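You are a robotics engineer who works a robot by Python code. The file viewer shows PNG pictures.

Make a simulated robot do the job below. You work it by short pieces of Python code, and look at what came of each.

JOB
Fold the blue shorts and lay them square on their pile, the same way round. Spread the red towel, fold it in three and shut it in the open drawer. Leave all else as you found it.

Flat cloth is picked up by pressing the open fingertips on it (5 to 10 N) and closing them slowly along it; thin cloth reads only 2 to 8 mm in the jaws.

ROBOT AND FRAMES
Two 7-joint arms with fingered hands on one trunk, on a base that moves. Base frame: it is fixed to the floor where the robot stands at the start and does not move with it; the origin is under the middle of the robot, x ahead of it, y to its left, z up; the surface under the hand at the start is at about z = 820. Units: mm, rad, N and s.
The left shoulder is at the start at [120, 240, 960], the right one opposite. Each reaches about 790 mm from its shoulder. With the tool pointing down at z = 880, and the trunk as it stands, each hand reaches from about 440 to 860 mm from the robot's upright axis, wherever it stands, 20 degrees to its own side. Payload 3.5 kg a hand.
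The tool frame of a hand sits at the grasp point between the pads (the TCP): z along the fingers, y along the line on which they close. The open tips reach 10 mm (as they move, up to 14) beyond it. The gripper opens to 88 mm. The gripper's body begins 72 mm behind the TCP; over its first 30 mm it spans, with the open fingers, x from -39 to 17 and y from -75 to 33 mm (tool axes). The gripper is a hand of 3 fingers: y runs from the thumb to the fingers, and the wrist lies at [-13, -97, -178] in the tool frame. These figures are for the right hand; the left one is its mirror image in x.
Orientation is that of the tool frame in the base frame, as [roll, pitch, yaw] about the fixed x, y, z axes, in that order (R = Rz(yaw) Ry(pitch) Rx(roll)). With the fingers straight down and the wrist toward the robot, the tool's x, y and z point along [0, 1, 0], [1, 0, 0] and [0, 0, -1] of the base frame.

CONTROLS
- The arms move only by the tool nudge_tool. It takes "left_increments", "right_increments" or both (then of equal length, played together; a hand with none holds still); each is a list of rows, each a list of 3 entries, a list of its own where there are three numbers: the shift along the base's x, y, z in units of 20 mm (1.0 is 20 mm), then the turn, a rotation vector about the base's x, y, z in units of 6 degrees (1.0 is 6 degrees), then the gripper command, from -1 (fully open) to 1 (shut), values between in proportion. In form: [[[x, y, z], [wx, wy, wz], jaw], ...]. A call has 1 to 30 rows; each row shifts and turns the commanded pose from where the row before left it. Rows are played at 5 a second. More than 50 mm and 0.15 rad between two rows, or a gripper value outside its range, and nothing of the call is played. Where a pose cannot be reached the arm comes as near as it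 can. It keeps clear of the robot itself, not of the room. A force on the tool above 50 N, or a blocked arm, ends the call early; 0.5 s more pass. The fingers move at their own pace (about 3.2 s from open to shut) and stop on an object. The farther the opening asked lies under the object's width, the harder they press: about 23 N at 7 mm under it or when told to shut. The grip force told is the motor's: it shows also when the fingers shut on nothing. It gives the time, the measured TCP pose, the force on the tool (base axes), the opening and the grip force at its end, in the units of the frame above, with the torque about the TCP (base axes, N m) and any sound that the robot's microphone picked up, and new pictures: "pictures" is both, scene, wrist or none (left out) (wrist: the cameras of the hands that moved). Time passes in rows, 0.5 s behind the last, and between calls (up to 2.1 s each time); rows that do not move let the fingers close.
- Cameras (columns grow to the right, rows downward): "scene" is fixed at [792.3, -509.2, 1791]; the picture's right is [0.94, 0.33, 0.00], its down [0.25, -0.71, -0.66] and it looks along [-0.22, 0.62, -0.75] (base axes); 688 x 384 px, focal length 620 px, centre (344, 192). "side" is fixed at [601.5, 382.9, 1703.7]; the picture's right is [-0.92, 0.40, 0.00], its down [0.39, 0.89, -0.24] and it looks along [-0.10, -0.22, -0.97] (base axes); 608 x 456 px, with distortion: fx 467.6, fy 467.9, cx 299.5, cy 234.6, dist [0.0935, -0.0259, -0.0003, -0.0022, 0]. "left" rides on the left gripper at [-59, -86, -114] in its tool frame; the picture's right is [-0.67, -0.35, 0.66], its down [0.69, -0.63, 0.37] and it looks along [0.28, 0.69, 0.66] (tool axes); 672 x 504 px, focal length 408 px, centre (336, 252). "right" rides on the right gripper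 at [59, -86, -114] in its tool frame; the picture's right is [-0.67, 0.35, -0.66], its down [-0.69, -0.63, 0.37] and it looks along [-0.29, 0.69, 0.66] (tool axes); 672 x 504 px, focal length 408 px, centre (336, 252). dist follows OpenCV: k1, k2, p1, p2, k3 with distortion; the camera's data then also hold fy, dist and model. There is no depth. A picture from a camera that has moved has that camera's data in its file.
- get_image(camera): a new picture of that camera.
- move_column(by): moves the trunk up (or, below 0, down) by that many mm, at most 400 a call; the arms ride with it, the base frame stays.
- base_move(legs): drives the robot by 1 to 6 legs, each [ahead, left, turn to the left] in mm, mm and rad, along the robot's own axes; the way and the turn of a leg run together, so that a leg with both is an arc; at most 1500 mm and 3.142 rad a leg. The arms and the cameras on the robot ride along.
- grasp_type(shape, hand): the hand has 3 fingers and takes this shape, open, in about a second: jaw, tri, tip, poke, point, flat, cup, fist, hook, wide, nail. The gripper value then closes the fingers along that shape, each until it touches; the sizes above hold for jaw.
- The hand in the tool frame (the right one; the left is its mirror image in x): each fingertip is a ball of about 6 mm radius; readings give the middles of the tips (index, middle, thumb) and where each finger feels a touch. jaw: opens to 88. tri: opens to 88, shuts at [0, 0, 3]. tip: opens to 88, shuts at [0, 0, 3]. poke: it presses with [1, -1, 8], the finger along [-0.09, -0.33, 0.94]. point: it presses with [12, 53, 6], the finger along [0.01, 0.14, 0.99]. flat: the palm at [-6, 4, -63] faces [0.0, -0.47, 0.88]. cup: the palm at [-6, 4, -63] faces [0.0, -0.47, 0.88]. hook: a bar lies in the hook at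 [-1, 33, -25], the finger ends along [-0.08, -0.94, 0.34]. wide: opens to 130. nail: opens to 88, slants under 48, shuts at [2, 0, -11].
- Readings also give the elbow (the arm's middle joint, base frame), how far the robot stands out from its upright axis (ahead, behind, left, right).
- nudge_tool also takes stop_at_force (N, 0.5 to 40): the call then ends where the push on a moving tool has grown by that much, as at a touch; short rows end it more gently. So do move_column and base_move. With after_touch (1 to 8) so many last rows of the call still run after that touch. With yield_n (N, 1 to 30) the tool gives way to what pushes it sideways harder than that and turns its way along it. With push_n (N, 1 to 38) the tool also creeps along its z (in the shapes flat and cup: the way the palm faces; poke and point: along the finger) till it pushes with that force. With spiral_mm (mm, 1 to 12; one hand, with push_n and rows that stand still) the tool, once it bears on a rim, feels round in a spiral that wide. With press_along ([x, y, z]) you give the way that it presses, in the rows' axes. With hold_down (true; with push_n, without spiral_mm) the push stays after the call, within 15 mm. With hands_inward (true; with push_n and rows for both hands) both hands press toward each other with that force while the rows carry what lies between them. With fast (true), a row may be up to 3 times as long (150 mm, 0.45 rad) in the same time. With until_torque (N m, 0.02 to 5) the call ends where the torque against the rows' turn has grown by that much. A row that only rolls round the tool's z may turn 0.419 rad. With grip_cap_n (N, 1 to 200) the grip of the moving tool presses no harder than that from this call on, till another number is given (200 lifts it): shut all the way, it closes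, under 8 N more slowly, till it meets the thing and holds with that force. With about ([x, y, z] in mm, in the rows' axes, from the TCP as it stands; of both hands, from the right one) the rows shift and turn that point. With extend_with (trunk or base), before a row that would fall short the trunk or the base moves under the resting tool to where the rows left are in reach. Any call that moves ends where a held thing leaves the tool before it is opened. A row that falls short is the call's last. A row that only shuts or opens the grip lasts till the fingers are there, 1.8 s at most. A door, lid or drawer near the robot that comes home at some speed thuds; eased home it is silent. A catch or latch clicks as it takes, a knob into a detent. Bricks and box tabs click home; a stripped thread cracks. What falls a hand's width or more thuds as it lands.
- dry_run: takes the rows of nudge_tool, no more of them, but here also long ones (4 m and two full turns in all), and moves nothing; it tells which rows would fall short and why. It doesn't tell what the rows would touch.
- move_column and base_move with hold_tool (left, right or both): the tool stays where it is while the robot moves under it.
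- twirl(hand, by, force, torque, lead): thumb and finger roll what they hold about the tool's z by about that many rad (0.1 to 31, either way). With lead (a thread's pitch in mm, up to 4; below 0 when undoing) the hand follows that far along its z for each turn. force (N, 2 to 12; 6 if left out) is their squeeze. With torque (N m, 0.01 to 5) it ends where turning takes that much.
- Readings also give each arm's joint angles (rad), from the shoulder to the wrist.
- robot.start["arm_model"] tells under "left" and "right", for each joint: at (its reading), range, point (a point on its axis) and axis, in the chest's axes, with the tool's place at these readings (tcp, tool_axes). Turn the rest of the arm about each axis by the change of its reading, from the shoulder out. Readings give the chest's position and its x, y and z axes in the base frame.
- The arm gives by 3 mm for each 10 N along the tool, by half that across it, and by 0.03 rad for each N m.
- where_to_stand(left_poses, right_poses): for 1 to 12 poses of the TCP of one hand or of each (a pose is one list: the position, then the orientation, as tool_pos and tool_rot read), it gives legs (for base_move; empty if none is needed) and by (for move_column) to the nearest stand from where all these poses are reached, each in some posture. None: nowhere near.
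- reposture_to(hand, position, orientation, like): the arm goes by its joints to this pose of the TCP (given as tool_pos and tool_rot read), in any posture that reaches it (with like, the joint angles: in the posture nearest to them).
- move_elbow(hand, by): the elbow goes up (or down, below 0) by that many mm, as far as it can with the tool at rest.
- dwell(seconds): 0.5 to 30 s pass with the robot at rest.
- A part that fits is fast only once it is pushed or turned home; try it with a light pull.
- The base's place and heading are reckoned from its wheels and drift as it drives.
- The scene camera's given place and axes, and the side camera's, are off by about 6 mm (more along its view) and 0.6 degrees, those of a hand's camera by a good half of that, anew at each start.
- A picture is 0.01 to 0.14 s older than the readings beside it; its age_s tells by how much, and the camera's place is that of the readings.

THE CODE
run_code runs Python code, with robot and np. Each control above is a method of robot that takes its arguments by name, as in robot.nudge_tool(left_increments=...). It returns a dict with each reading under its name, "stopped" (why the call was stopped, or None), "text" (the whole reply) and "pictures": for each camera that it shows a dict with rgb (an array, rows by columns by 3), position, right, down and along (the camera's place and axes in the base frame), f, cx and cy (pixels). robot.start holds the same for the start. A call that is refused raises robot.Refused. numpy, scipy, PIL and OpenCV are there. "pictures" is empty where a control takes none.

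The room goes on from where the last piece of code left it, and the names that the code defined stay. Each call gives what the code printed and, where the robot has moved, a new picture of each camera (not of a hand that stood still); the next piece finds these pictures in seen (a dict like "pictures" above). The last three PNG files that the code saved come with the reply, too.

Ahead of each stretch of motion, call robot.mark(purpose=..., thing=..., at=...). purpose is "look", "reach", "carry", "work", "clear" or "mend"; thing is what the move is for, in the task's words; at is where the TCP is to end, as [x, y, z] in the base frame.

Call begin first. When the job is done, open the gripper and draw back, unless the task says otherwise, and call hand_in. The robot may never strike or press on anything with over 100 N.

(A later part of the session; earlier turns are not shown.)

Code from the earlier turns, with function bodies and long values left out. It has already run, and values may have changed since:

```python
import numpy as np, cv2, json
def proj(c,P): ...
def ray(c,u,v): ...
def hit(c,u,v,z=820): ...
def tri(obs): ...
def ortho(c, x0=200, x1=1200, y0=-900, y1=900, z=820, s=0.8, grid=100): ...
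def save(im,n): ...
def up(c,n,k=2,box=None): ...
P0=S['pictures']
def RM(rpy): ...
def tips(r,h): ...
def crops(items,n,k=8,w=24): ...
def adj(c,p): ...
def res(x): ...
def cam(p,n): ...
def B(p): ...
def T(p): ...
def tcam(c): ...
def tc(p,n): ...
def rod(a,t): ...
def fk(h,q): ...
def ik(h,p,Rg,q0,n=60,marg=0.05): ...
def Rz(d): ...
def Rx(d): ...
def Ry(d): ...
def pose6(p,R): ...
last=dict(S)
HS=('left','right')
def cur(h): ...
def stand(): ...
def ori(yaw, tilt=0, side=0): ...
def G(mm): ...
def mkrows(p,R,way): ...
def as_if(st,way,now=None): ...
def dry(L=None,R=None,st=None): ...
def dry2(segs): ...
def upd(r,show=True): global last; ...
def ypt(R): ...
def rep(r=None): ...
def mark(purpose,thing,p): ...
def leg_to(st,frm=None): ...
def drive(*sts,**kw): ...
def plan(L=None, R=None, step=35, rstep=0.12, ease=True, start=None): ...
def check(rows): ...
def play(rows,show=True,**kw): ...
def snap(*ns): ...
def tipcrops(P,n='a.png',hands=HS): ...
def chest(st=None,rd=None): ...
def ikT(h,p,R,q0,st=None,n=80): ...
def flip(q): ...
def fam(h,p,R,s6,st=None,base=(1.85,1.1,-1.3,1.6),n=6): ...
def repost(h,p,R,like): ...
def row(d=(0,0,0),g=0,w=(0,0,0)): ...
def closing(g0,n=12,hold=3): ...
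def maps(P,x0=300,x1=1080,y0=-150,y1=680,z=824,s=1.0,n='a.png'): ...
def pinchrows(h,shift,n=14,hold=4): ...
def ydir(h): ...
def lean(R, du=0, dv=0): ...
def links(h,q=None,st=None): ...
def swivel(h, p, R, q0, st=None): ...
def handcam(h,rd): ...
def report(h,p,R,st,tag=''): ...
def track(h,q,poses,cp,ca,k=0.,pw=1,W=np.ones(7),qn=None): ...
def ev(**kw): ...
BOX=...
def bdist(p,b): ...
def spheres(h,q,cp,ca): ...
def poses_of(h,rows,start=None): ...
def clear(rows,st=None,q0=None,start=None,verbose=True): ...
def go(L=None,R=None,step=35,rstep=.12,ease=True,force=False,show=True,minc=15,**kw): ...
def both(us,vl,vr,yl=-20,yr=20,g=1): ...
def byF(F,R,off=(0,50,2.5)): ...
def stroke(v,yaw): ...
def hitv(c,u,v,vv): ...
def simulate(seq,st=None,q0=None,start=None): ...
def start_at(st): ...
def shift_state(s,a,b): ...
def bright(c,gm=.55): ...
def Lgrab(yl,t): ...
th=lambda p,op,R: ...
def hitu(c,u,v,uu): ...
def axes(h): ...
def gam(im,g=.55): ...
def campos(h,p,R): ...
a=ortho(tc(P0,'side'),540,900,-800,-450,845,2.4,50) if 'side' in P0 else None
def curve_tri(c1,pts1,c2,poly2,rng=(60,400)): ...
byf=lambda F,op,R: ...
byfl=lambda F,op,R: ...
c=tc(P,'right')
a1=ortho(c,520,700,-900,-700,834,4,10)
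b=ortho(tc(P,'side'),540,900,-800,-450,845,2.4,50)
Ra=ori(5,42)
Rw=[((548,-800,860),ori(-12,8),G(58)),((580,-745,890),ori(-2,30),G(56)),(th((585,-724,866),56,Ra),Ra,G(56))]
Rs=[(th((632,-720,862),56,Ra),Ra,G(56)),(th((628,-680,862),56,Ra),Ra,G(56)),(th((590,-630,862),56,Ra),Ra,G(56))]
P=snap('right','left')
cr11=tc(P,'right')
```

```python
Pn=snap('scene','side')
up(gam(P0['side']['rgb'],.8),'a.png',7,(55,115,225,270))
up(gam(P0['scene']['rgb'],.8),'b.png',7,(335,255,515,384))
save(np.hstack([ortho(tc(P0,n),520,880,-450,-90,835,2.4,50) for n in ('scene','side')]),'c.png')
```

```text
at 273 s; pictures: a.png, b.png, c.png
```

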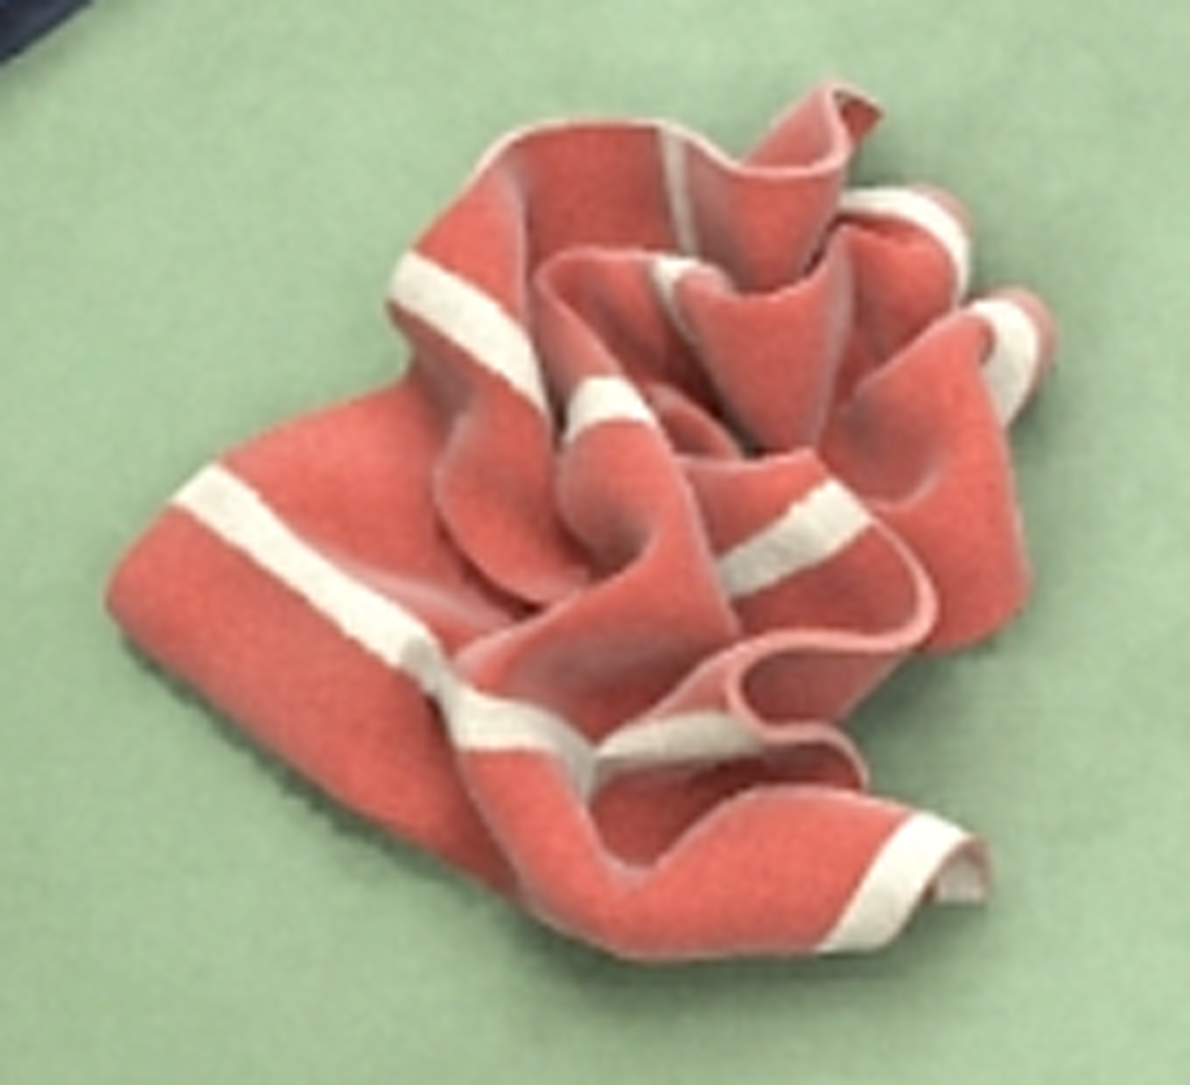

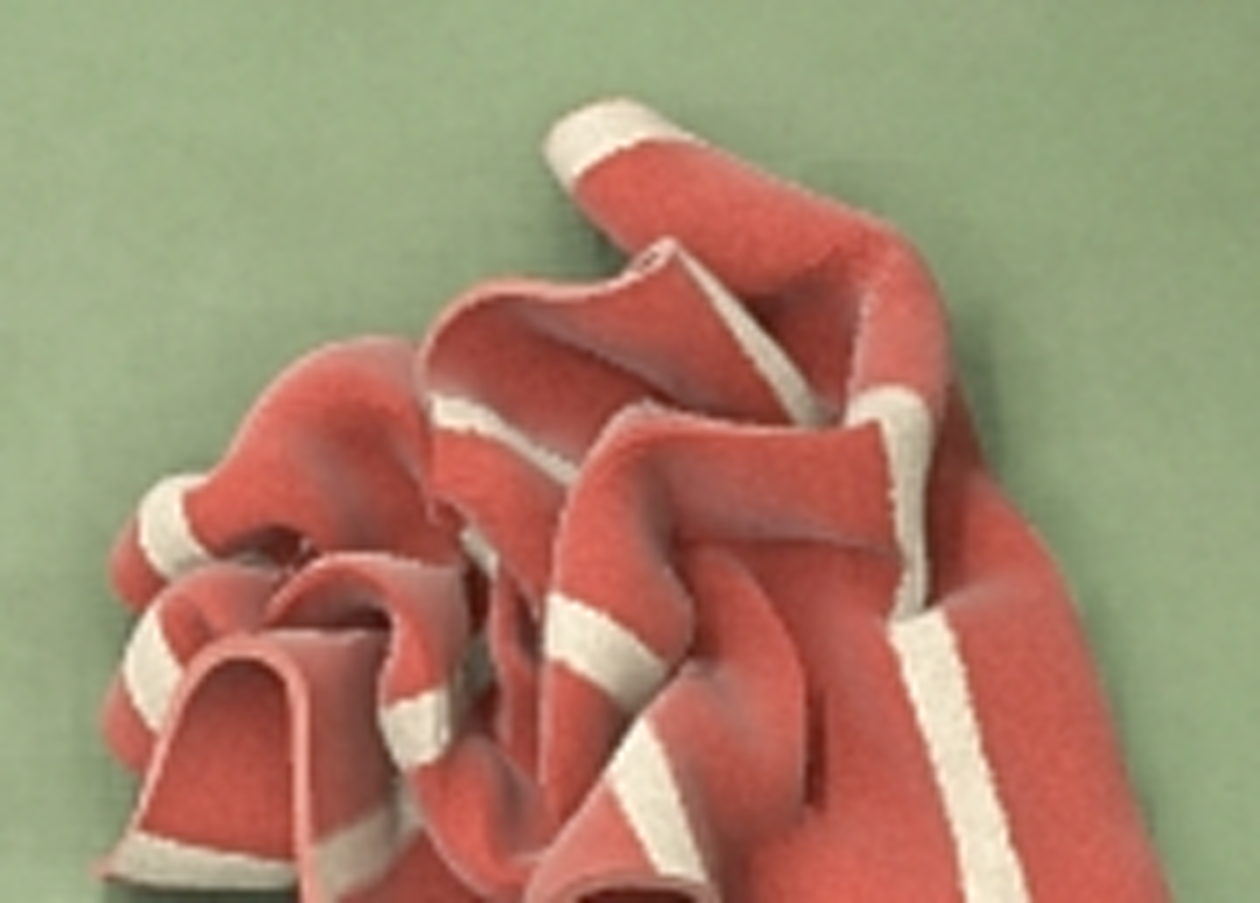

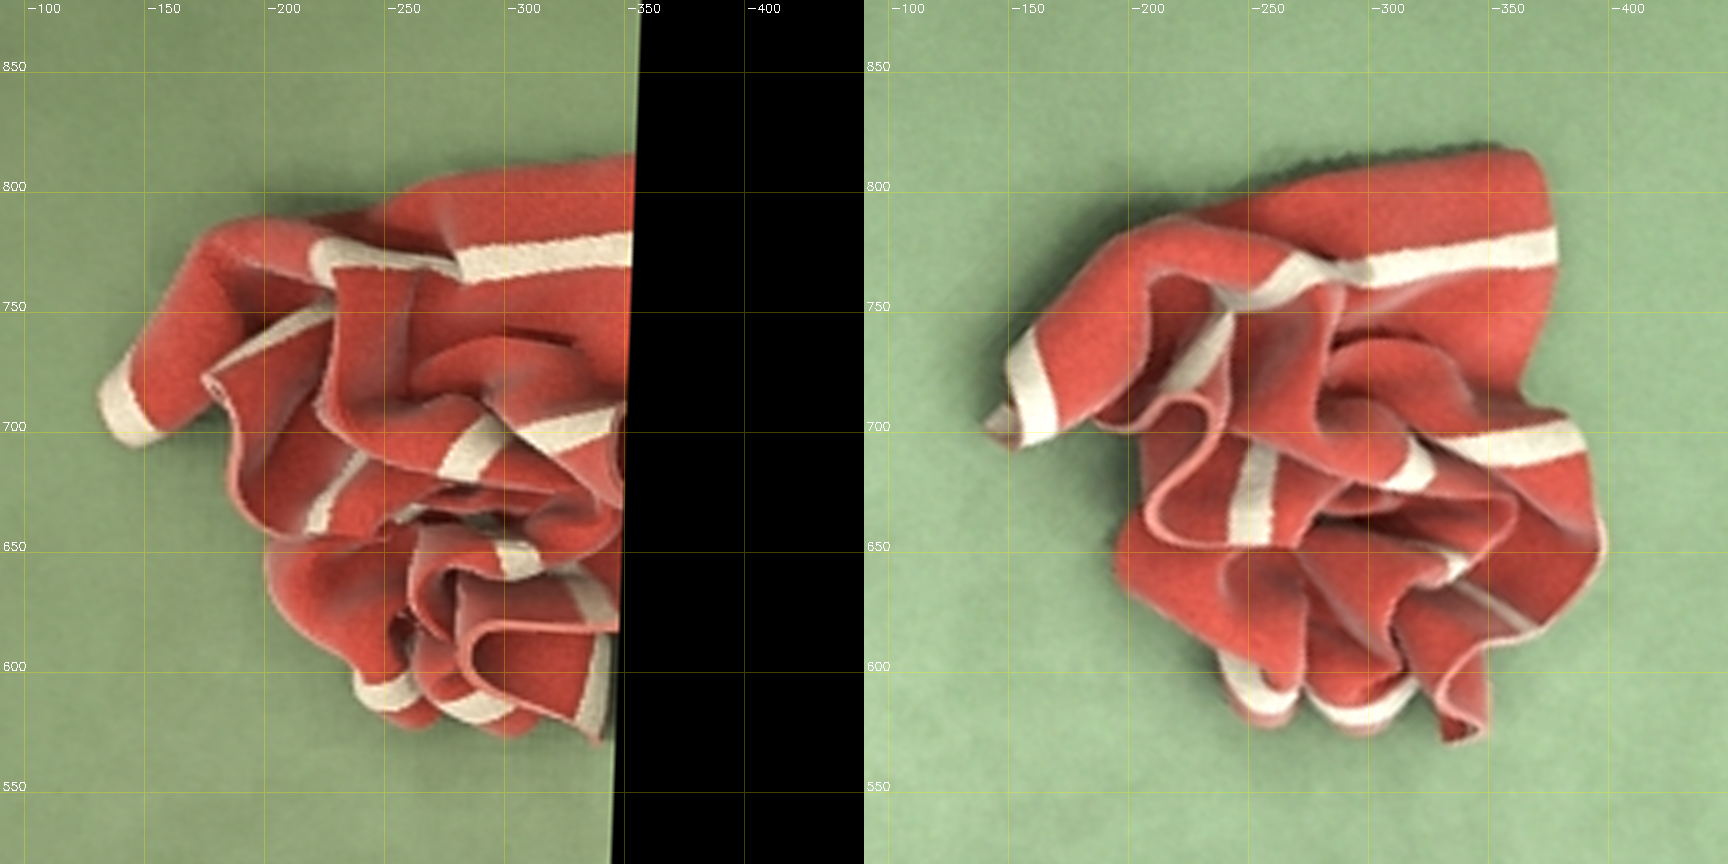

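```python
def hcam(h,p,R):
    s=1 if h=='right' else -1
    if h=='right': r_,d_,a_=[-0.67,0.35,-0.66],[-0.69,-0.63,0.37],[-0.29,0.69,0.66]
    else: r_,d_,a_=[-0.67,-0.35,0.66],[0.69,-0.63,0.37],[0.28,0.69,0.66]
    return dict(position=np.array(p,float)+R@[59*s,-86,-114],right=R@r_,down=R@d_,along=R@a_,f=408,cx=336,cy=252)
MASK=np.zeros((504,672),np.uint8)
cv2.fillPoly(MASK,[np.array([(320,255),(400,195),(470,170),(590,195),(672,245),(672,504),(590,504),(535,400),(410,470),(310,485),(240,440),(260,405),(350,385),(350,310)])],1)
def visible(h,c,Q):
    uv,z=proj(c,Q); x=uv[:,0] if h=='right' else 671-uv[:,0]; ok=(z>0)&(x>3)&(x<668)&(uv[:,1]>3)&(uv[:,1]<500)
    ok[ok]=MASK[uv[ok,1].astype(int),x[ok].astype(int)]==0; return ok
Qd=np.array([(u,v,z) for u in np.linspace(-20,340,7) for v in np.linspace(-880,-470,7) for z in (700,780)])
res=[]
for st in [(20,0,0),(-40,0,0),(20,0,-15)]:
  D=Rz(st[2])
  for x in (400,470,540):
    for y in (-250,-330,-410):
      for z in (1050,1130):
        for yaw in (-30,-50,-70,-90):
          for tilt in (0,-15,-30):
            p=D@[x,y,z]+[st[0],st[1],0];R=D@ori(yaw,tilt)
            res.append((round(visible('right',hcam('right',p,R),Qd).mean(),2),st,x,y,z,yaw,tilt))
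for yaw in (-30,-50,-70,-90):
  for tilt in (0,-15,-30):
    print(sorted([r for r in res if r[5]==yaw and r[6]==tilt],reverse=True)[:2])
res=[]
for st in [(20,0,0),(-40,0,0),(20,0,-15),(20,-100,-20)]:
  D=Rz(st[2])
  for x in (400,470,540):
    for y in (100,0,-100):
      for z in (1050,1130):
        for yaw in (-30,-50,-70,-90):
          for tilt in (0,-15):
            p=D@[x,y,z]+[st[0],st[1],0];R=D@ori(yaw,tilt)
            res.append((round(visible('left',hcam('left',p,R),Qd).mean(),2),st,x,y,z,yaw,tilt))
print('left')
for yaw in (-30,-50,-70,-90):
  for tilt in (0,-15):
    print(sorted([r for r in res if r[5]==yaw and r[6]==tilt],reverse=True)[:2])
```

```text
[(np.float64(0.35), (20, 0, -15), 400, -410, 1130, -30, 0), (np.float64(0.29), (20, 0, -15), 400, -410, 1050, -30, 0)]
[(np.float64(0.43), (20, 0, -15), 400, -410, 1130, -30, -15), (np.float64(0.35), (20, 0, -15), 470, -410, 1130, -30, -15)]
[(np.float64(0.4), (20, 0, -15), 400, -410, 1130, -30, -30), (np.float64(0.37), (20, 0, -15), 470, -410, 1130, -30, -30)]
[(np.float64(0.51), (20, 0, -15), 400, -410, 1130, -50, 0), (np.float64(0.47), (20, 0, -15), 400, -330, 1130, -50, 0)]
[(np.float64(0.47), (20, 0, -15), 400, -410, 1130, -50, -15), (np.float64(0.39), (20, 0, -15), 400, -410, 1050, -50, -15)]
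[(np.float64(0.41), (20, 0, -15), 400, -410, 1130, -50, -30), (np.float64(0.39), (20, 0, -15), 400, -410, 1050, -50, -30)]
[(np.float64(0.6), (20, 0, -15), 400, -330, 1130, -70, 0), (np.float64(0.6), (20, 0, -15), 400, -410, 1130, -70, 0)]
[(np.float64(0.6), (20, 0, -15), 400, -410, 1130, -70, -15), (np.float64(0.49), (20, 0, -15), 400, -330, 1130, -70, -15)]
[(np.float64(0.52), (20, 0, -15), 400, -410, 1130, -70, -30), (np.float64(0.45), (20, 0, -15), 400, -330, 1130, -70, -30)]
[(np.float64(0.8), (20, 0, -15), 400, -250, 1130, -90, 0), (np.float64(0.8), (20, 0, -15), 400, -330, 1130, -90, 0)]
[(np.float64(0.71), (20, 0, -15), 400, -330, 1130, -90, -15), (np.float64(0.7), (20, 0, -15), 400, -410, 1130, -90, -15)]
[(np.float64(0.67), (20, 0, -15), 400, -250, 1130, -90, -30), (np.float64(0.67), (20, 0, -15), 400, -410, 1130, -90, -30)]
left
[(np.float64(0.21), (20, -100, -20), 400, -100, 1130, -30, 0), (np.float64(0.18), (20, -100, -20), 400, -100, 1050, -30, 0)]
[(np.float64(0.27), (20, -100, -20), 400, -100, 1130, -30, -15), (np.float64(0.19), (20, -100, -20), 400, -100, 1050, -30, -15)]
[(np.float64(0.49), (20, -100, -20), 400, -100, 1130, -50, 0), (np.float64(0.43), (20, -100, -20), 400, -100, 1050, -50, 0)]
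[(np.float64(0.46), (20, -100, -20), 400, -100, 1130, -50, -15), (np.float64(0.33), (20, -100, -20), 400, -100, 1050, -50, -15)]
[(np.float64(0.83), (20, -100, -20), 400, -100, 1130, -70, 0), (np.float64(0.82), (20, -100, -20), 400, 0, 1130, -70, 0)]
[(np.float64(0.7), (20, -100, -20), 400, -100, 1130, -70, -15), (np.float64(0.56), (20, -100, -20), 470, -100, 1130, -70, -15)]
[(np.float64(1.0), (20, 0, -15), 400, 100, 1130, -90, 0), (np.float64(1.0), (20, 0, -15), 400, 0, 1130, -90, 0)]
[(np.float64(0.93), (20, -100, -20), 400, -100, 1130, -90, -15), (np.float64(0.83), (20, -100, -20), 400, 0, 1130, -90, -15)]
at 273 s; pictures: none, as the robot has not moved
```

```python
def rob(p,st=None):
    st=stand() if st is None else st; return Rz(st[2])@np.array(p,float)+[st[0],st[1],0]
def rori(yaw,tilt=0,side=0,st=None):
    st=stand() if st is None else st; return ori(yaw+st[2],tilt,side)
BOX['pile']=([585,-850,820],[885,-490,890])
ST=(20,-50,-17)
for tgt,yw in [((420,-290,1120),-85),((440,-280,1100),-80),((450,-300,1120),-90)]:
    Rw=[((560,-725,925),ori(-10,32),G(56)),((470,-700,1030),ori(-55,12),G(56)),(rob(tgt),rori(yw),G(56))]
    Lw=[((670,-500,960),ori(-32,8),G(50)),((660,-380,1020),ori(-50,4),G(50)),(rob((560,170,1040)),rori(-45),G(50))]
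    q,s=simulate([(str(tgt),Lw,Rw)]); print(check(plan(Lw,Rw)))
    print('vis',visible('right',hcam('right',rob(tgt,ST),rori(yw,st=ST)),Qd).mean())
    A=[((585,-335,930),ori(-90,0),G(50)),((585,-335,835),ori(-90,0),G(50))]
    simulate([('toA',None,A)],st=ST,q0=q,start={'right':(rob(tgt,ST),rori(yw,st=ST)),'left':(rob((560,170,1040),ST),rori(-45,st=ST))})
```

```text
(420, -290, 1120)
  clr left (97, 'cuff', 'pile', 0) elbow end [ 587.   37. 1021.] q [1.79, 1.14, -0.49, 1.71, 2.33, -2.07, 0.93] margin 0.53 err 0
  clr right (75, 'cam', 'table', 0) elbow end [ 194. -692. 1194.] q [2.95, 1.26, -2.55, 2.04, 2.84, -2.58, 2.98] margin 0.02 err 235
(False, 'right hand would fall short: row 16, 17, 18, 19, 20 (row 16: joint 1, 7 at its end (1 is at the shoulder); short by 15.0 mm and 0.087 rad; the last pose is in reach with the trunk moved by 150.0 mm; with extend_with the robot looks for a place from which the rows are in reach)')
vis 0.7346938775510204
toA
  clr right (99, 'cuff', 'table', 14) elbow end [ 352. -388. 1121.] q [2.44, 0.59, -2.08, 1.39, 2.4, -1.9, 2.98] margin 0.02 err 224
(440, -280, 1100)
  clr left (97, 'cuff', 'pile', 0) elbow end [ 587.   37. 1021.] q [1.78, 1.14, -0.48, 1.71, 2.33, -2.07, 0.93] margin 0.53 err 0
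  clr right (75, 'cam', 'table', 0) elbow end [ 192. -694. 1192.] q [2.95, 1.27, -2.55, 2.03, 2.84, -2.54, 2.98] margin 0.02 err 221
(False, 'right hand would fall short: row 16, 17, 18, 19 (row 16: joint 1, 7 at its end (1 is at the shoulder); short by 16.0 mm and 0.105 rad; the last pose is in reach with the trunk moved by 50.0 mm; with extend_with the robot looks for a place from which the rows are in reach)')
vis 0.5918367346938775
toA
  clr right (99, 'cuff', 'table', 13) elbow end [ 353. -390. 1119.] q [2.43, 0.6, -2.06, 1.39, 2.39, -1.92, 2.98] margin 0.02 err 189
(450, -300, 1120)
  clr left (97, 'cuff', 'pile', 0) elbow end [ 587.   38. 1021.] q [1.79, 1.15, -0.49, 1.71, 2.33, -2.07, 0.93] margin 0.53 err 0
  clr right (75, 'cam', 'table', 0) elbow end [ 210. -675. 1205.] q [2.95, 1.18, -2.55, 1.86, 2.84, -2.55, 2.98] margin 0.02 err 203
(False, 'right hand would fall short: row 17, 18, 19, 20, 21 (row 17: joint 1, 7 at its end (1 is at the shoulder); short by 15.0 mm and 0.105 rad; the last pose is in reach with the trunk moved by 100.0 mm; with extend_with the robot looks for a place from which the rows are in reach)')
vis 0.7142857142857143
toA
  clr right (99, 'cuff', 'table', 13) elbow end [ 352. -386. 1123.] q [2.45, 0.59, -2.09, 1.39, 2.41, -1.88, 2.97] margin 0.02 err 188
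at 273 s; pictures: scene, side
```

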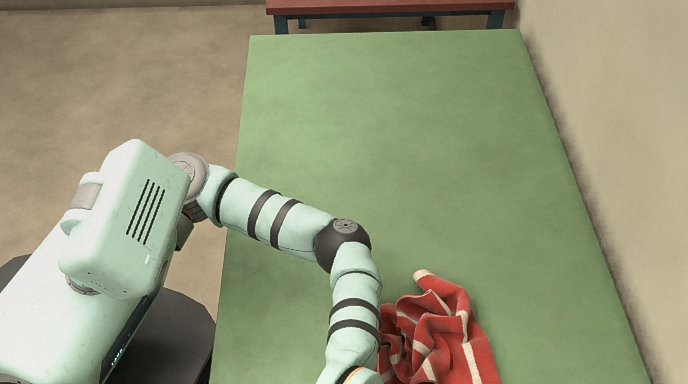

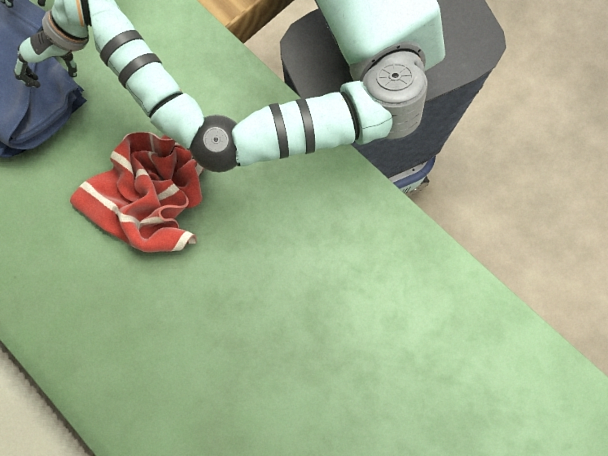

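```python
ST=(20,-50,-15)
for tgt,yw in [((430,110,1110),-85),((450,130,1090),-85),((460,120,1080),-95)]:
    Rw=[((565,-725,925),ori(6,34),G(56)),((560,-700,990),ori(12,18),G(56)),(rob((600,-270,1010)),rori(40,5),G(56))]
    Lw=[((665,-505,960),ori(-35,8),G(50)),((600,-380,1040),ori(-70,3),G(50)),(rob(tgt),rori(yw),G(50))]
    q,s=simulate([(str(tgt),Lw,Rw)]); print(check(plan(Lw,Rw)))
    print('vis',visible('left',hcam('left',rob(tgt,ST),rori(yw,st=ST)),Qd).mean(),visible('left',hcam('left',rob(tgt),rori(yw)),Qd).mean())
```

```text
(430, 110, 1110)
  clr left (101, 'cuff', 'pile', 0) elbow end [ 584.    5. 1068.] q [2.01, 1.07, -0.47, 1.74, 2.84, -2.18, 0.75] margin 0.02 err 12
  clr right (78, 'cam', 'table', 0) elbow end [ 183. -773. 1046.] q [1.78, 1.52, -0.82, 1.64, 2.31, -1.54, 0.41] margin 0.55 err 0
(False, 'left hand would fall short: row 15 (row 15: joint 5 at its end (1 is at the shoulder); short by 4.0 mm and 0.017 rad; another posture of the arm reaches the last pose; with extend_with the robot looks for a place from which the rows are in reach)')
vis 0.7857142857142857 0.7857142857142857
(450, 130, 1090)
  clr left (101, 'cuff', 'pile', 0) elbow end [ 586.   19. 1049.] q [1.92, 1.1, -0.44, 1.74, 2.84, -2.19, 0.67] margin 0.02 err 8
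  clr right (78, 'cam', 'table', 0) elbow end [ 183. -773. 1046.] q [1.78, 1.52, -0.82, 1.64, 2.31, -1.54, 0.41] margin 0.55 err 0
(True, 'every row is in reach')
vis 0.6530612244897959 0.6632653061224489
(460, 120, 1080)
  clr left (101, 'cuff', 'pile', 0) elbow end [ 592.    0. 1042.] q [1.91, 1.04, -0.46, 1.67, 2.84, -2.23, 0.53] margin 0.02 err 24
  clr right (79, 'cam', 'table', 0) elbow end [ 183. -773. 1046.] q [1.78, 1.52, -0.82, 1.64, 2.31, -1.54, 0.41] margin 0.55 err 0
(False, 'left hand would fall short: row 16 (row 16: joint 5 at its end (1 is at the shoulder); short by 5.0 mm and 0.052 rad; another posture of the arm reaches the last pose; with extend_with the robot looks for a place from which the rows are in reach)')
vis 0.9081632653061225 0.8571428571428571
at 273 s; pictures: scene, side
```

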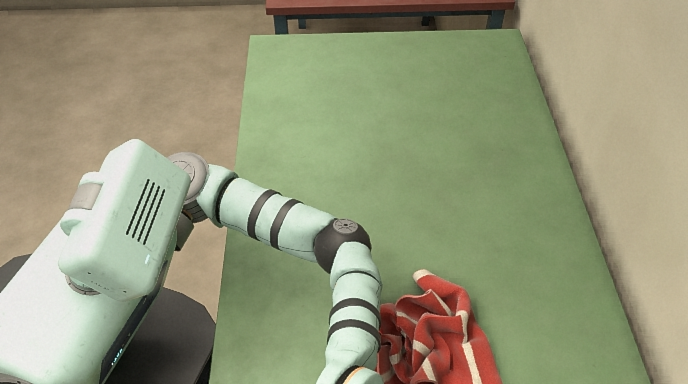

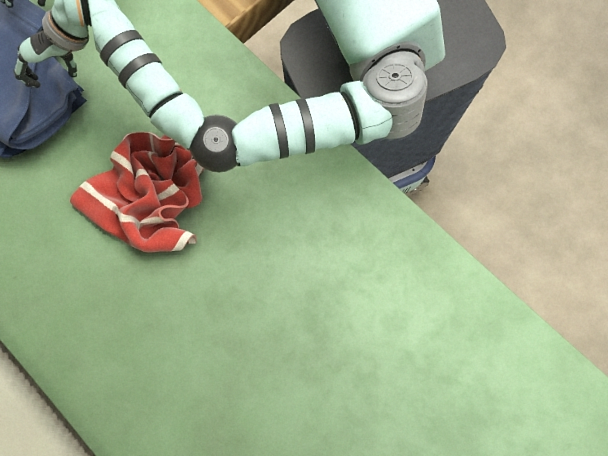

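```python
best=None
for tgt,yw in [((455,70,1070),-88),((460,40,1070),-88),((460,70,1060),-85),((450,130,1090),-85)]:
    Rw=[((565,-725,925),ori(6,34),G(56)),((560,-700,990),ori(12,18),G(56)),(rob((590,-290,1010)),rori(40,5),G(56))]
    Lw=[((665,-505,960),ori(-35,8),G(50)),((600,-400,1025),ori(-70,3),G(50)),(rob(tgt),rori(yw),G(50))]
    ok,t=check(plan(Lw,Rw)); v=visible('left',hcam('left',rob(tgt,ST),rori(yw,st=ST)),Qd).mean(); print(tgt,yw,ok,v)
    if ok and best is None: best=(Lw,Rw)
mark('clear','blue shorts',best[1][-1][0])
go(*best,step=35)
PA=snap('left','right','side')
up(gam(PA['left']['rgb'],.7),'a.png',2); up(gam(PA['right']['rgb'],.6),'b.png',2)
```

```text
(455, 70, 1070) -88 True 0.7857142857142857
(460, 40, 1070) -88 True 0.7857142857142857
(460, 70, 1060) -85 True 0.6428571428571429
(450, 130, 1090) -85 True 0.6530612244897959
t 276.9 stopped: None stand [  78.9 -211.6  -21.7] chest [235.7, -169.6, 975.3]
  left [ 528.5 -314.  1069.6] [-109.2   -0.2    0. ] F [-2.3  0.4 -1.8] gap 48.8 grip 0.1 q [1.94, 0.92, -0.48, 1.75, 2.72, -2.13, 0.69]
  right [ 520.7 -698.9 1009.8] [18.4  5.1 -0.2] F [ 1.3  0.5 -1.6] gap 57.5 grip 0.1 q [1.72, 1.58, -0.75, 1.66, 2.35, -1.55, 0.37]
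  > left joints allow a turn about the tool's z of: [0.175, -2.269]
  > right joints allow a turn about the tool's z of: [2.443, -0.698]
  > stops so far: 1
at 277 s; pictures: scene, right, left, side, a.png, b.png
```

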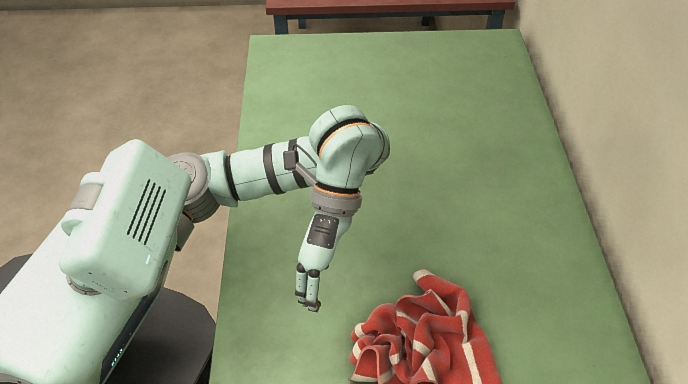

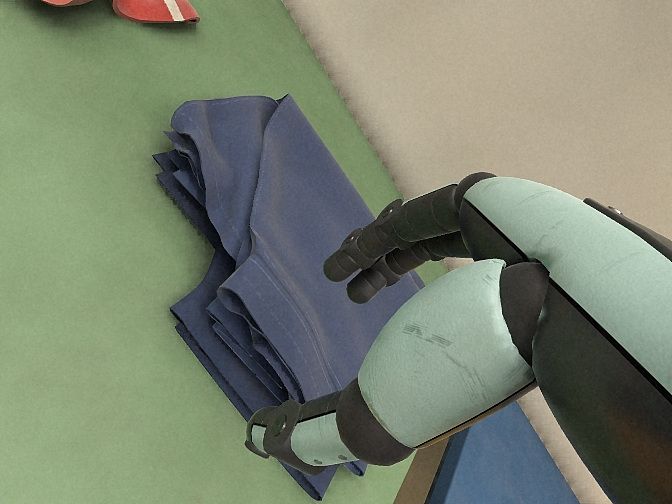

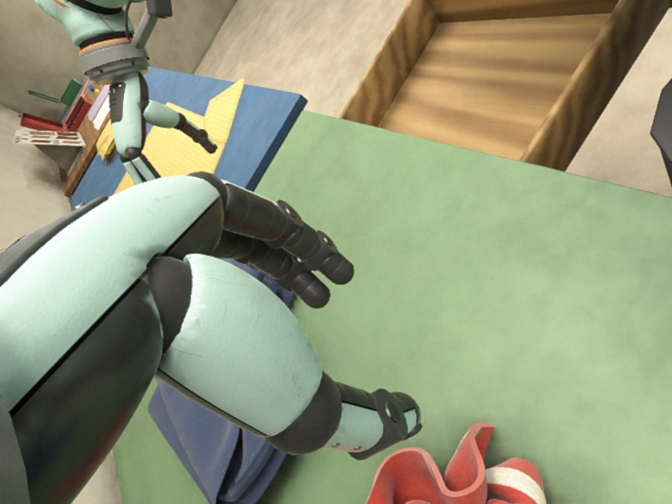

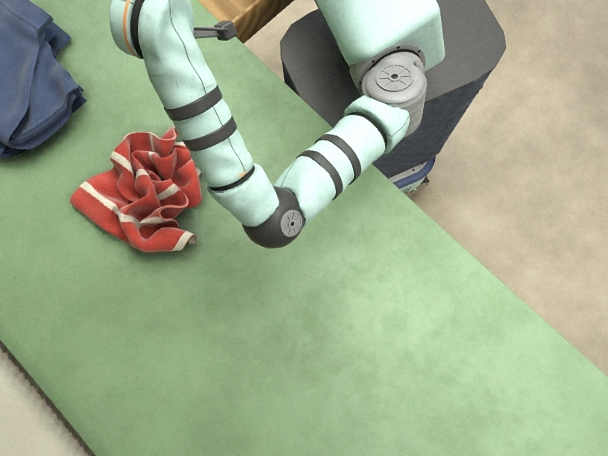

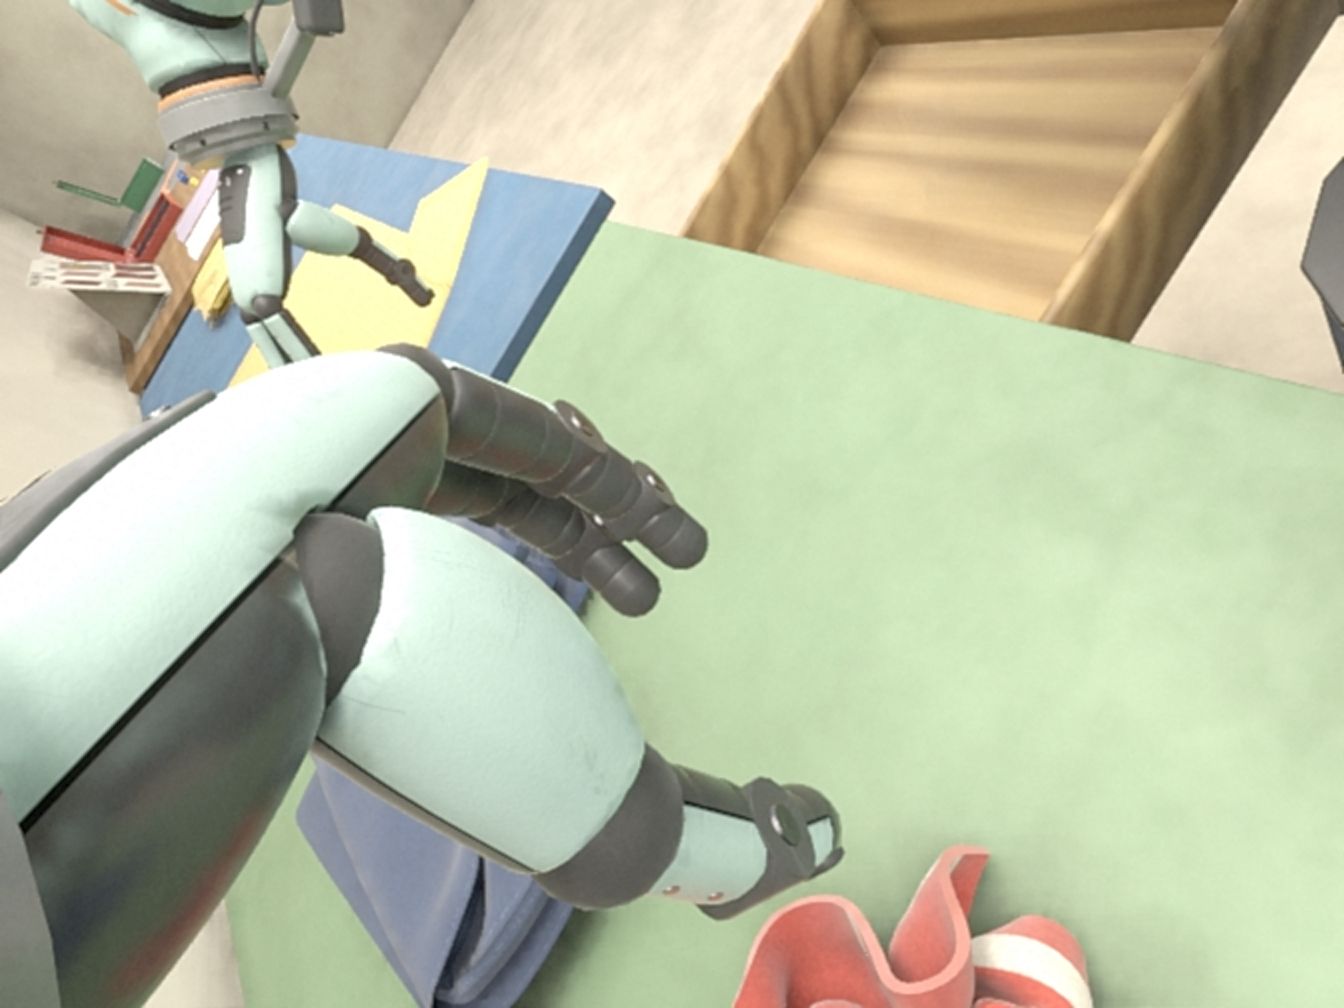

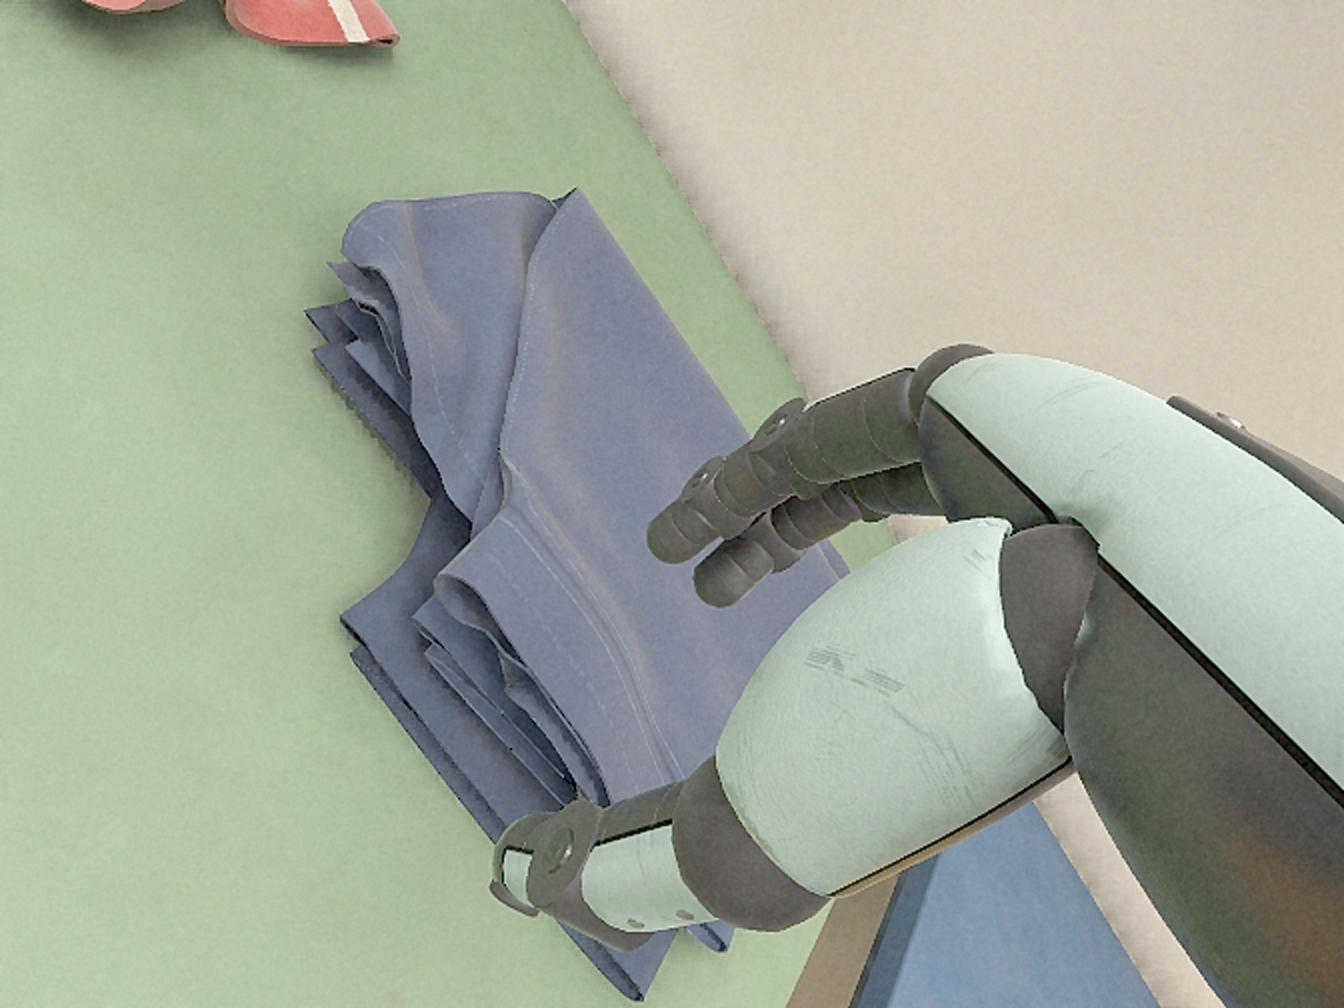

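```python
cA=tc(PA,'left'); cs0=tc(P0,'side'); cc0=tc(P0,'scene')
S_=lambda x,y:(55+x/7-.5+.07,115+y/7-.5+.07); C_=lambda x,y:(335+x/7-.43,255+y/7-.43)
print('A',tri([(cs0,*S_(882,110)),(cc0,*C_(100,875)),(cA,988/2,852/2)]))
print('A 2cams',tri([(cs0,*S_(882,110)),(cc0,*C_(100,875))]))
print('arch top',tri([(cs0,*S_(820,172)),(cc0,*C_(245,650)),(cA,935/2,990/2)]))
for z in (670,690,710): print(z,'floor',[hit(cA,x/2,y/2,z).round().tolist() for x,y in ((882,45),(757,252),(1222,27))])
for z in (770,780,790): print(z,'rim',[hit(cA,x/2,y/2,z).round().tolist() for x,y in ((680,235),(825,0),(1040,318),(1240,0))])
print('outer bottom left',[[hit(cA,x/2,y/2,z).round().tolist() for x,y in ((1132,342),(1342,10))] for z in (660,680,700)])
print('table edge',[hit(cA,x/2,y/2,820).round().tolist() for x,y in ((607,220),(1000,313),(1340,392))])
save(gam(np.hstack([ortho(tc(PA,'right'),540,920,-900,-460,862,2,50),ortho(tc(PA,'side'),540,920,-900,-460,862,2,50)]),.6),'c.png')
up(gam(PA['left']['rgb'],.8),'a.png',5,(350,390,570,504))
```

```text
A (array([ 569.84964061, -337.00881502,  828.41165081]), [np.float64(1.180241813858156), np.float64(1.379169562375865), np.float64(1.4934653558611095)])
A 2cams (array([ 570.24633254, -336.23656822,  827.88622003]), [np.float64(0.9690941709249566), np.float64(0.9690941709246311)])
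arch top (array([ 604.13012619, -307.62699119,  882.60831815]), [np.float64(4.491374871864641), np.float64(1.3433444336863831), np.float64(3.3761473267124016)])
670 floor [[31.0, -880.0, 670.0], [271.0, -881.0, 670.0], [36.0, -554.0, 670.0]]
690 floor [[50.0, -854.0, 690.0], [280.0, -855.0, 690.0], [54.0, -541.0, 690.0]]
710 floor [[68.0, -828.0, 710.0], [289.0, -829.0, 710.0], [72.0, -528.0, 710.0]]
770 rim [[316.0, -864.0, 770.0], [70.0, -857.0, 770.0], [318.0, -489.0, 770.0], [109.0, -487.0, 770.0]]
780 rim [[320.0, -848.0, 780.0], [81.0, -841.0, 780.0], [322.0, -482.0, 780.0], [118.0, -481.0, 780.0]]
790 rim [[325.0, -832.0, 790.0], [91.0, -826.0, 790.0], [327.0, -476.0, 790.0], [128.0, -474.0, 790.0]]
outer bottom left [[[272.0, -492.0, 660.0], [19.0, -490.0, 660.0]], [[280.0, -481.0, 680.0], [38.0, -480.0, 680.0]], [[289.0, -470.0, 700.0], [56.0, -469.0, 700.0]]]
table edge [[339.0, -904.0, 820.0], [342.0, -478.0, 820.0], [343.0, -323.0, 820.0]]
at 277 s; pictures: c.png, a.png
```

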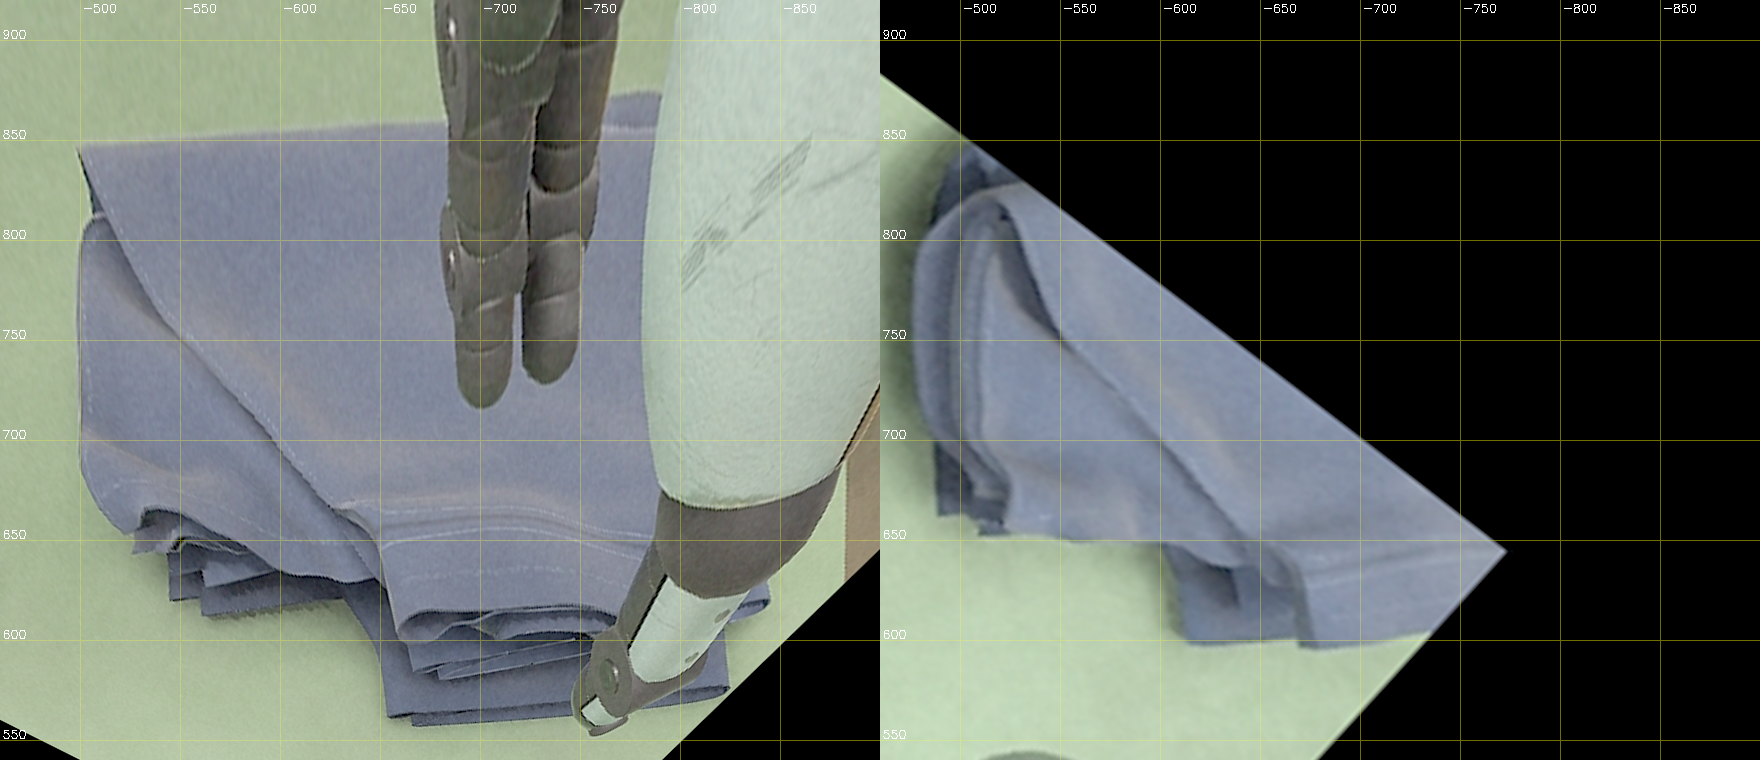

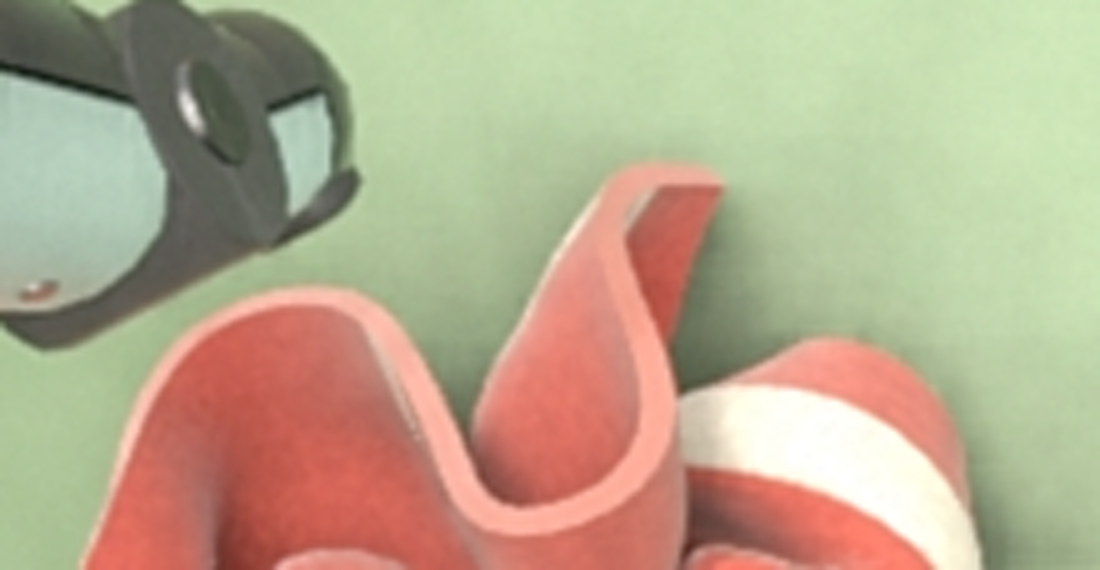

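```python
BOX['drawer']=([20,-875,665],[340,-470,790]); BOX['table']=([340,-912,700],[1065,632,820]); BOX['blue']=([330,-2000,700],[1065,-940,845])
for ln in (25,35,45):
  for yw in (-90,-75):
    Rp=lean(ori(yw,0),du=ln); pA=np.array((579,-342,836.)); 
    Lw=[((520,-335,960),lean(ori((yw-109)/2,0),du=ln*.6),G(36)),(pA-Rp[:,2]*60,Rp,G(28)),(pA,Rp,G(28))]
    simulate([(str((ln,yw)),Lw,None)]); print(check(plan(Lw,None))[0])
```

```text
(25, -90)
  clr left (-24, 'elbow', 'table', 9) elbow end [578.  -6. 856.] q [1.3, 0.8, -0.57, 2.28, 1.54, -1.92, 0.68] margin 0.20 err 0
True
(25, -75)
  clr left (-3, 'elbow', 'table', 9) elbow end [584.   2. 877.] q [1.36, 0.86, -0.71, 2.36, 1.36, -1.89, 1.03] margin 0.13 err 0
True
(35, -90)
  clr left (-23, 'elbow', 'table', 9) elbow end [578.  -7. 857.] q [1.31, 0.8, -0.66, 2.37, 1.36, -1.94, 0.69] margin 0.10 err 0
True
(35, -75)
  clr left (2, 'elbow', 'table', 10) elbow end [586.  -1. 882.] q [1.39, 0.87, -0.83, 2.43, 1.18, -1.93, 1.06] margin 0.03 err 0
True
(45, -90)
  clr left (-15, 'elbow', 'table', 10) elbow end [581.  -6. 865.] q [1.34, 0.83, -0.79, 2.43, 1.17, -1.95, 0.72] margin 0.02 err 5
True
(45, -75)
  clr left (15, 'cam', 'table', 11) elbow end [591.  -4. 897.] q [1.46, 0.89, -1.01, 2.48, 0.99, -1.97, 1.13] margin 0.02 err 23
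False
at 277 s; pictures: scene, side
```

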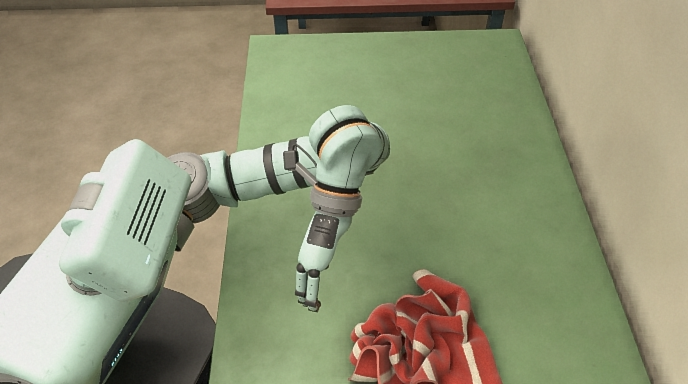

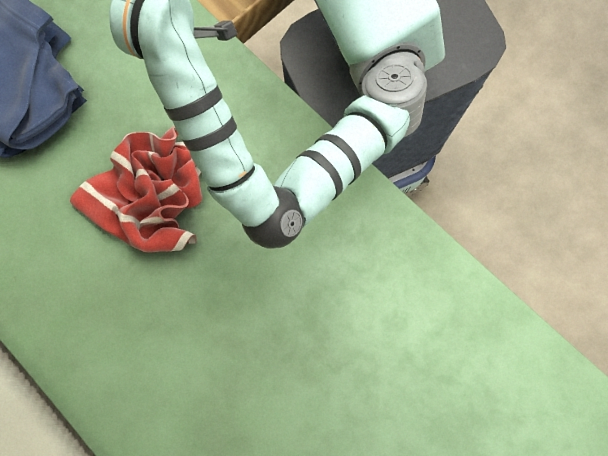

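```python
def carried(st):
    s=stand();D=Rz(st[2]-s[2]); return {h:(D@(cur(h)[0]-[s[0],s[1],0])+[st[0],st[1],0],D@cur(h)[1]) for h in HS}
for ST in [(10,-40,-10),(0,-20,-12),(-10,-50,-8)]:
  s0=carried(ST); print(ST,s0['left'][0].round(),s0['right'][0].round())
  for ln,yw in ((25,-90),(35,-80),(35,-90)):
    Rp=lean(ori(yw,0),du=ln); pA=np.array((579,-342,836.)); 
    Lw=[((500,-270,990),lean(ori(yw,0),du=ln*.6),G(36)),(pA-Rp[:,2]*60,Rp,G(28)),(pA,Rp,G(28))]
    simulate([(str((ln,yw)),Lw,None)],st=ST,start=s0)
```

```text
(10, -40, -10) [ 471.  -50. 1070.] [ 541. -428. 1010.]
(25, -90)
  clr left (34, 'elbow', 'table', 14) elbow end [455.  21. 914.] q [1.77, 0.11, -0.81, 1.18, 1.25, -1.44, 0.14] margin 0.19 err 0
(35, -80)
  clr left (35, 'elbow', 'table', 14) elbow end [462.  35. 915.] q [1.77, 0.17, -0.99, 1.35, 0.98, -1.38, 0.47] margin 0.20 err 0
(35, -90)
  clr left (28, 'elbow', 'table', 14) elbow end [457.  29. 908.] q [1.75, 0.14, -0.89, 1.29, 1.08, -1.41, 0.2] margin 0.20 err 0
(0, -20, -12) [ 460.  -46. 1070.] [ 517. -426. 1010.]
(25, -90)
  clr left (41, 'elbow', 'table', 14) elbow end [446.  21. 921.] q [1.79, 0.1, -0.8, 1.08, 1.25, -1.4, 0.1] margin 0.19 err 0
(35, -80)
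  clr left (38, 'elbow', 'table', 14) elbow end [453.  36. 918.] q [1.78, 0.16, -0.98, 1.27, 0.97, -1.35, 0.44] margin 0.20 err 0
(35, -90)
  clr left (34, 'elbow', 'table', 14) elbow end [449.  29. 914.] q [1.77, 0.13, -0.89, 1.21, 1.07, -1.37, 0.16] margin 0.20 err 0
(-10, -50, -8) [ 451.  -43. 1070.] [ 534. -419. 1010.]
(25, -90)
  clr left (39, 'elbow', 'table', 14) elbow end [427.  15. 919.] q [1.79, 0.07, -0.78, 1.07, 1.26, -1.4, 0.02] margin 0.19 err 0
(35, -80)
  clr left (33, 'elbow', 'table', 14) elbow end [435.  32. 913.] q [1.77, 0.14, -0.95, 1.27, 0.98, -1.32, 0.35] margin 0.20 err 0
(35, -90)
  clr left (29, 'elbow', 'table', 14) elbow end [430.  25. 909.] q [1.76, 0.1, -0.86, 1.2, 1.08, -1.36, 0.08] margin 0.20 err 0
at 277 s; pictures: none, as the robot has not moved
```

```python
mark('reach','red towel',(579,-342,836))
upd(robot.move_column(by=100))
PB=snap('left')
ST=(10,-40,-10)
drive(ST)
PC=snap('left','right','scene','side')
save(np.hstack([gam(PB['left']['rgb'],.8),gam(PC['left']['rgb'],.8)]),'a.png'); up(gam(PC['right']['rgb'],.7),'b.png',2)
```

```text
t 278.8 stopped: None stand [  78.9 -211.6  -21.7] chest [185.6, -169.3, 1094.4]
  left [ 530.5 -315.  1168.1] [-1.094e+02  1.000e-01  1.000e-01] F [-1.  -0.9 -1. ] gap 48.8 grip 0.1 q [1.83, 0.99, -0.77, 1.63, 2.65, -1.83, 0.28]
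  right [ 522.4 -699.  1108.1] [18.3  4.9  0.1] F [ 1.3  0.3 -1.5] gap 57.5 grip 0.0 q [1.48, 1.33, -0.66, 1.48, 2.23, -1.6, 0.32]
  > stops so far: 1
t 280.9 stopped: None stand [ 12.1 -45.8  -9.5] chest [60.9, -31.0, 1094.4]
  left [ 473.   -53.1 1169.1] [-97.6  -0.   -0.1] F [-0.9 -1.7 -1.4] gap 48.8 grip 0.0 q [1.84, 0.99, -0.78, 1.63, 2.66, -1.84, 0.29]
  right [ 543.9 -431.2 1109.3] [30.2  5.  -0. ] F [ 1.9  0.9 -0.2] gap 57.5 grip 0.0 q [1.48, 1.34, -0.66, 1.48, 2.23, -1.6, 0.32]
  > stops so far: 1
at 281 s; pictures: scene, right, left, side, a.png, b.png
```

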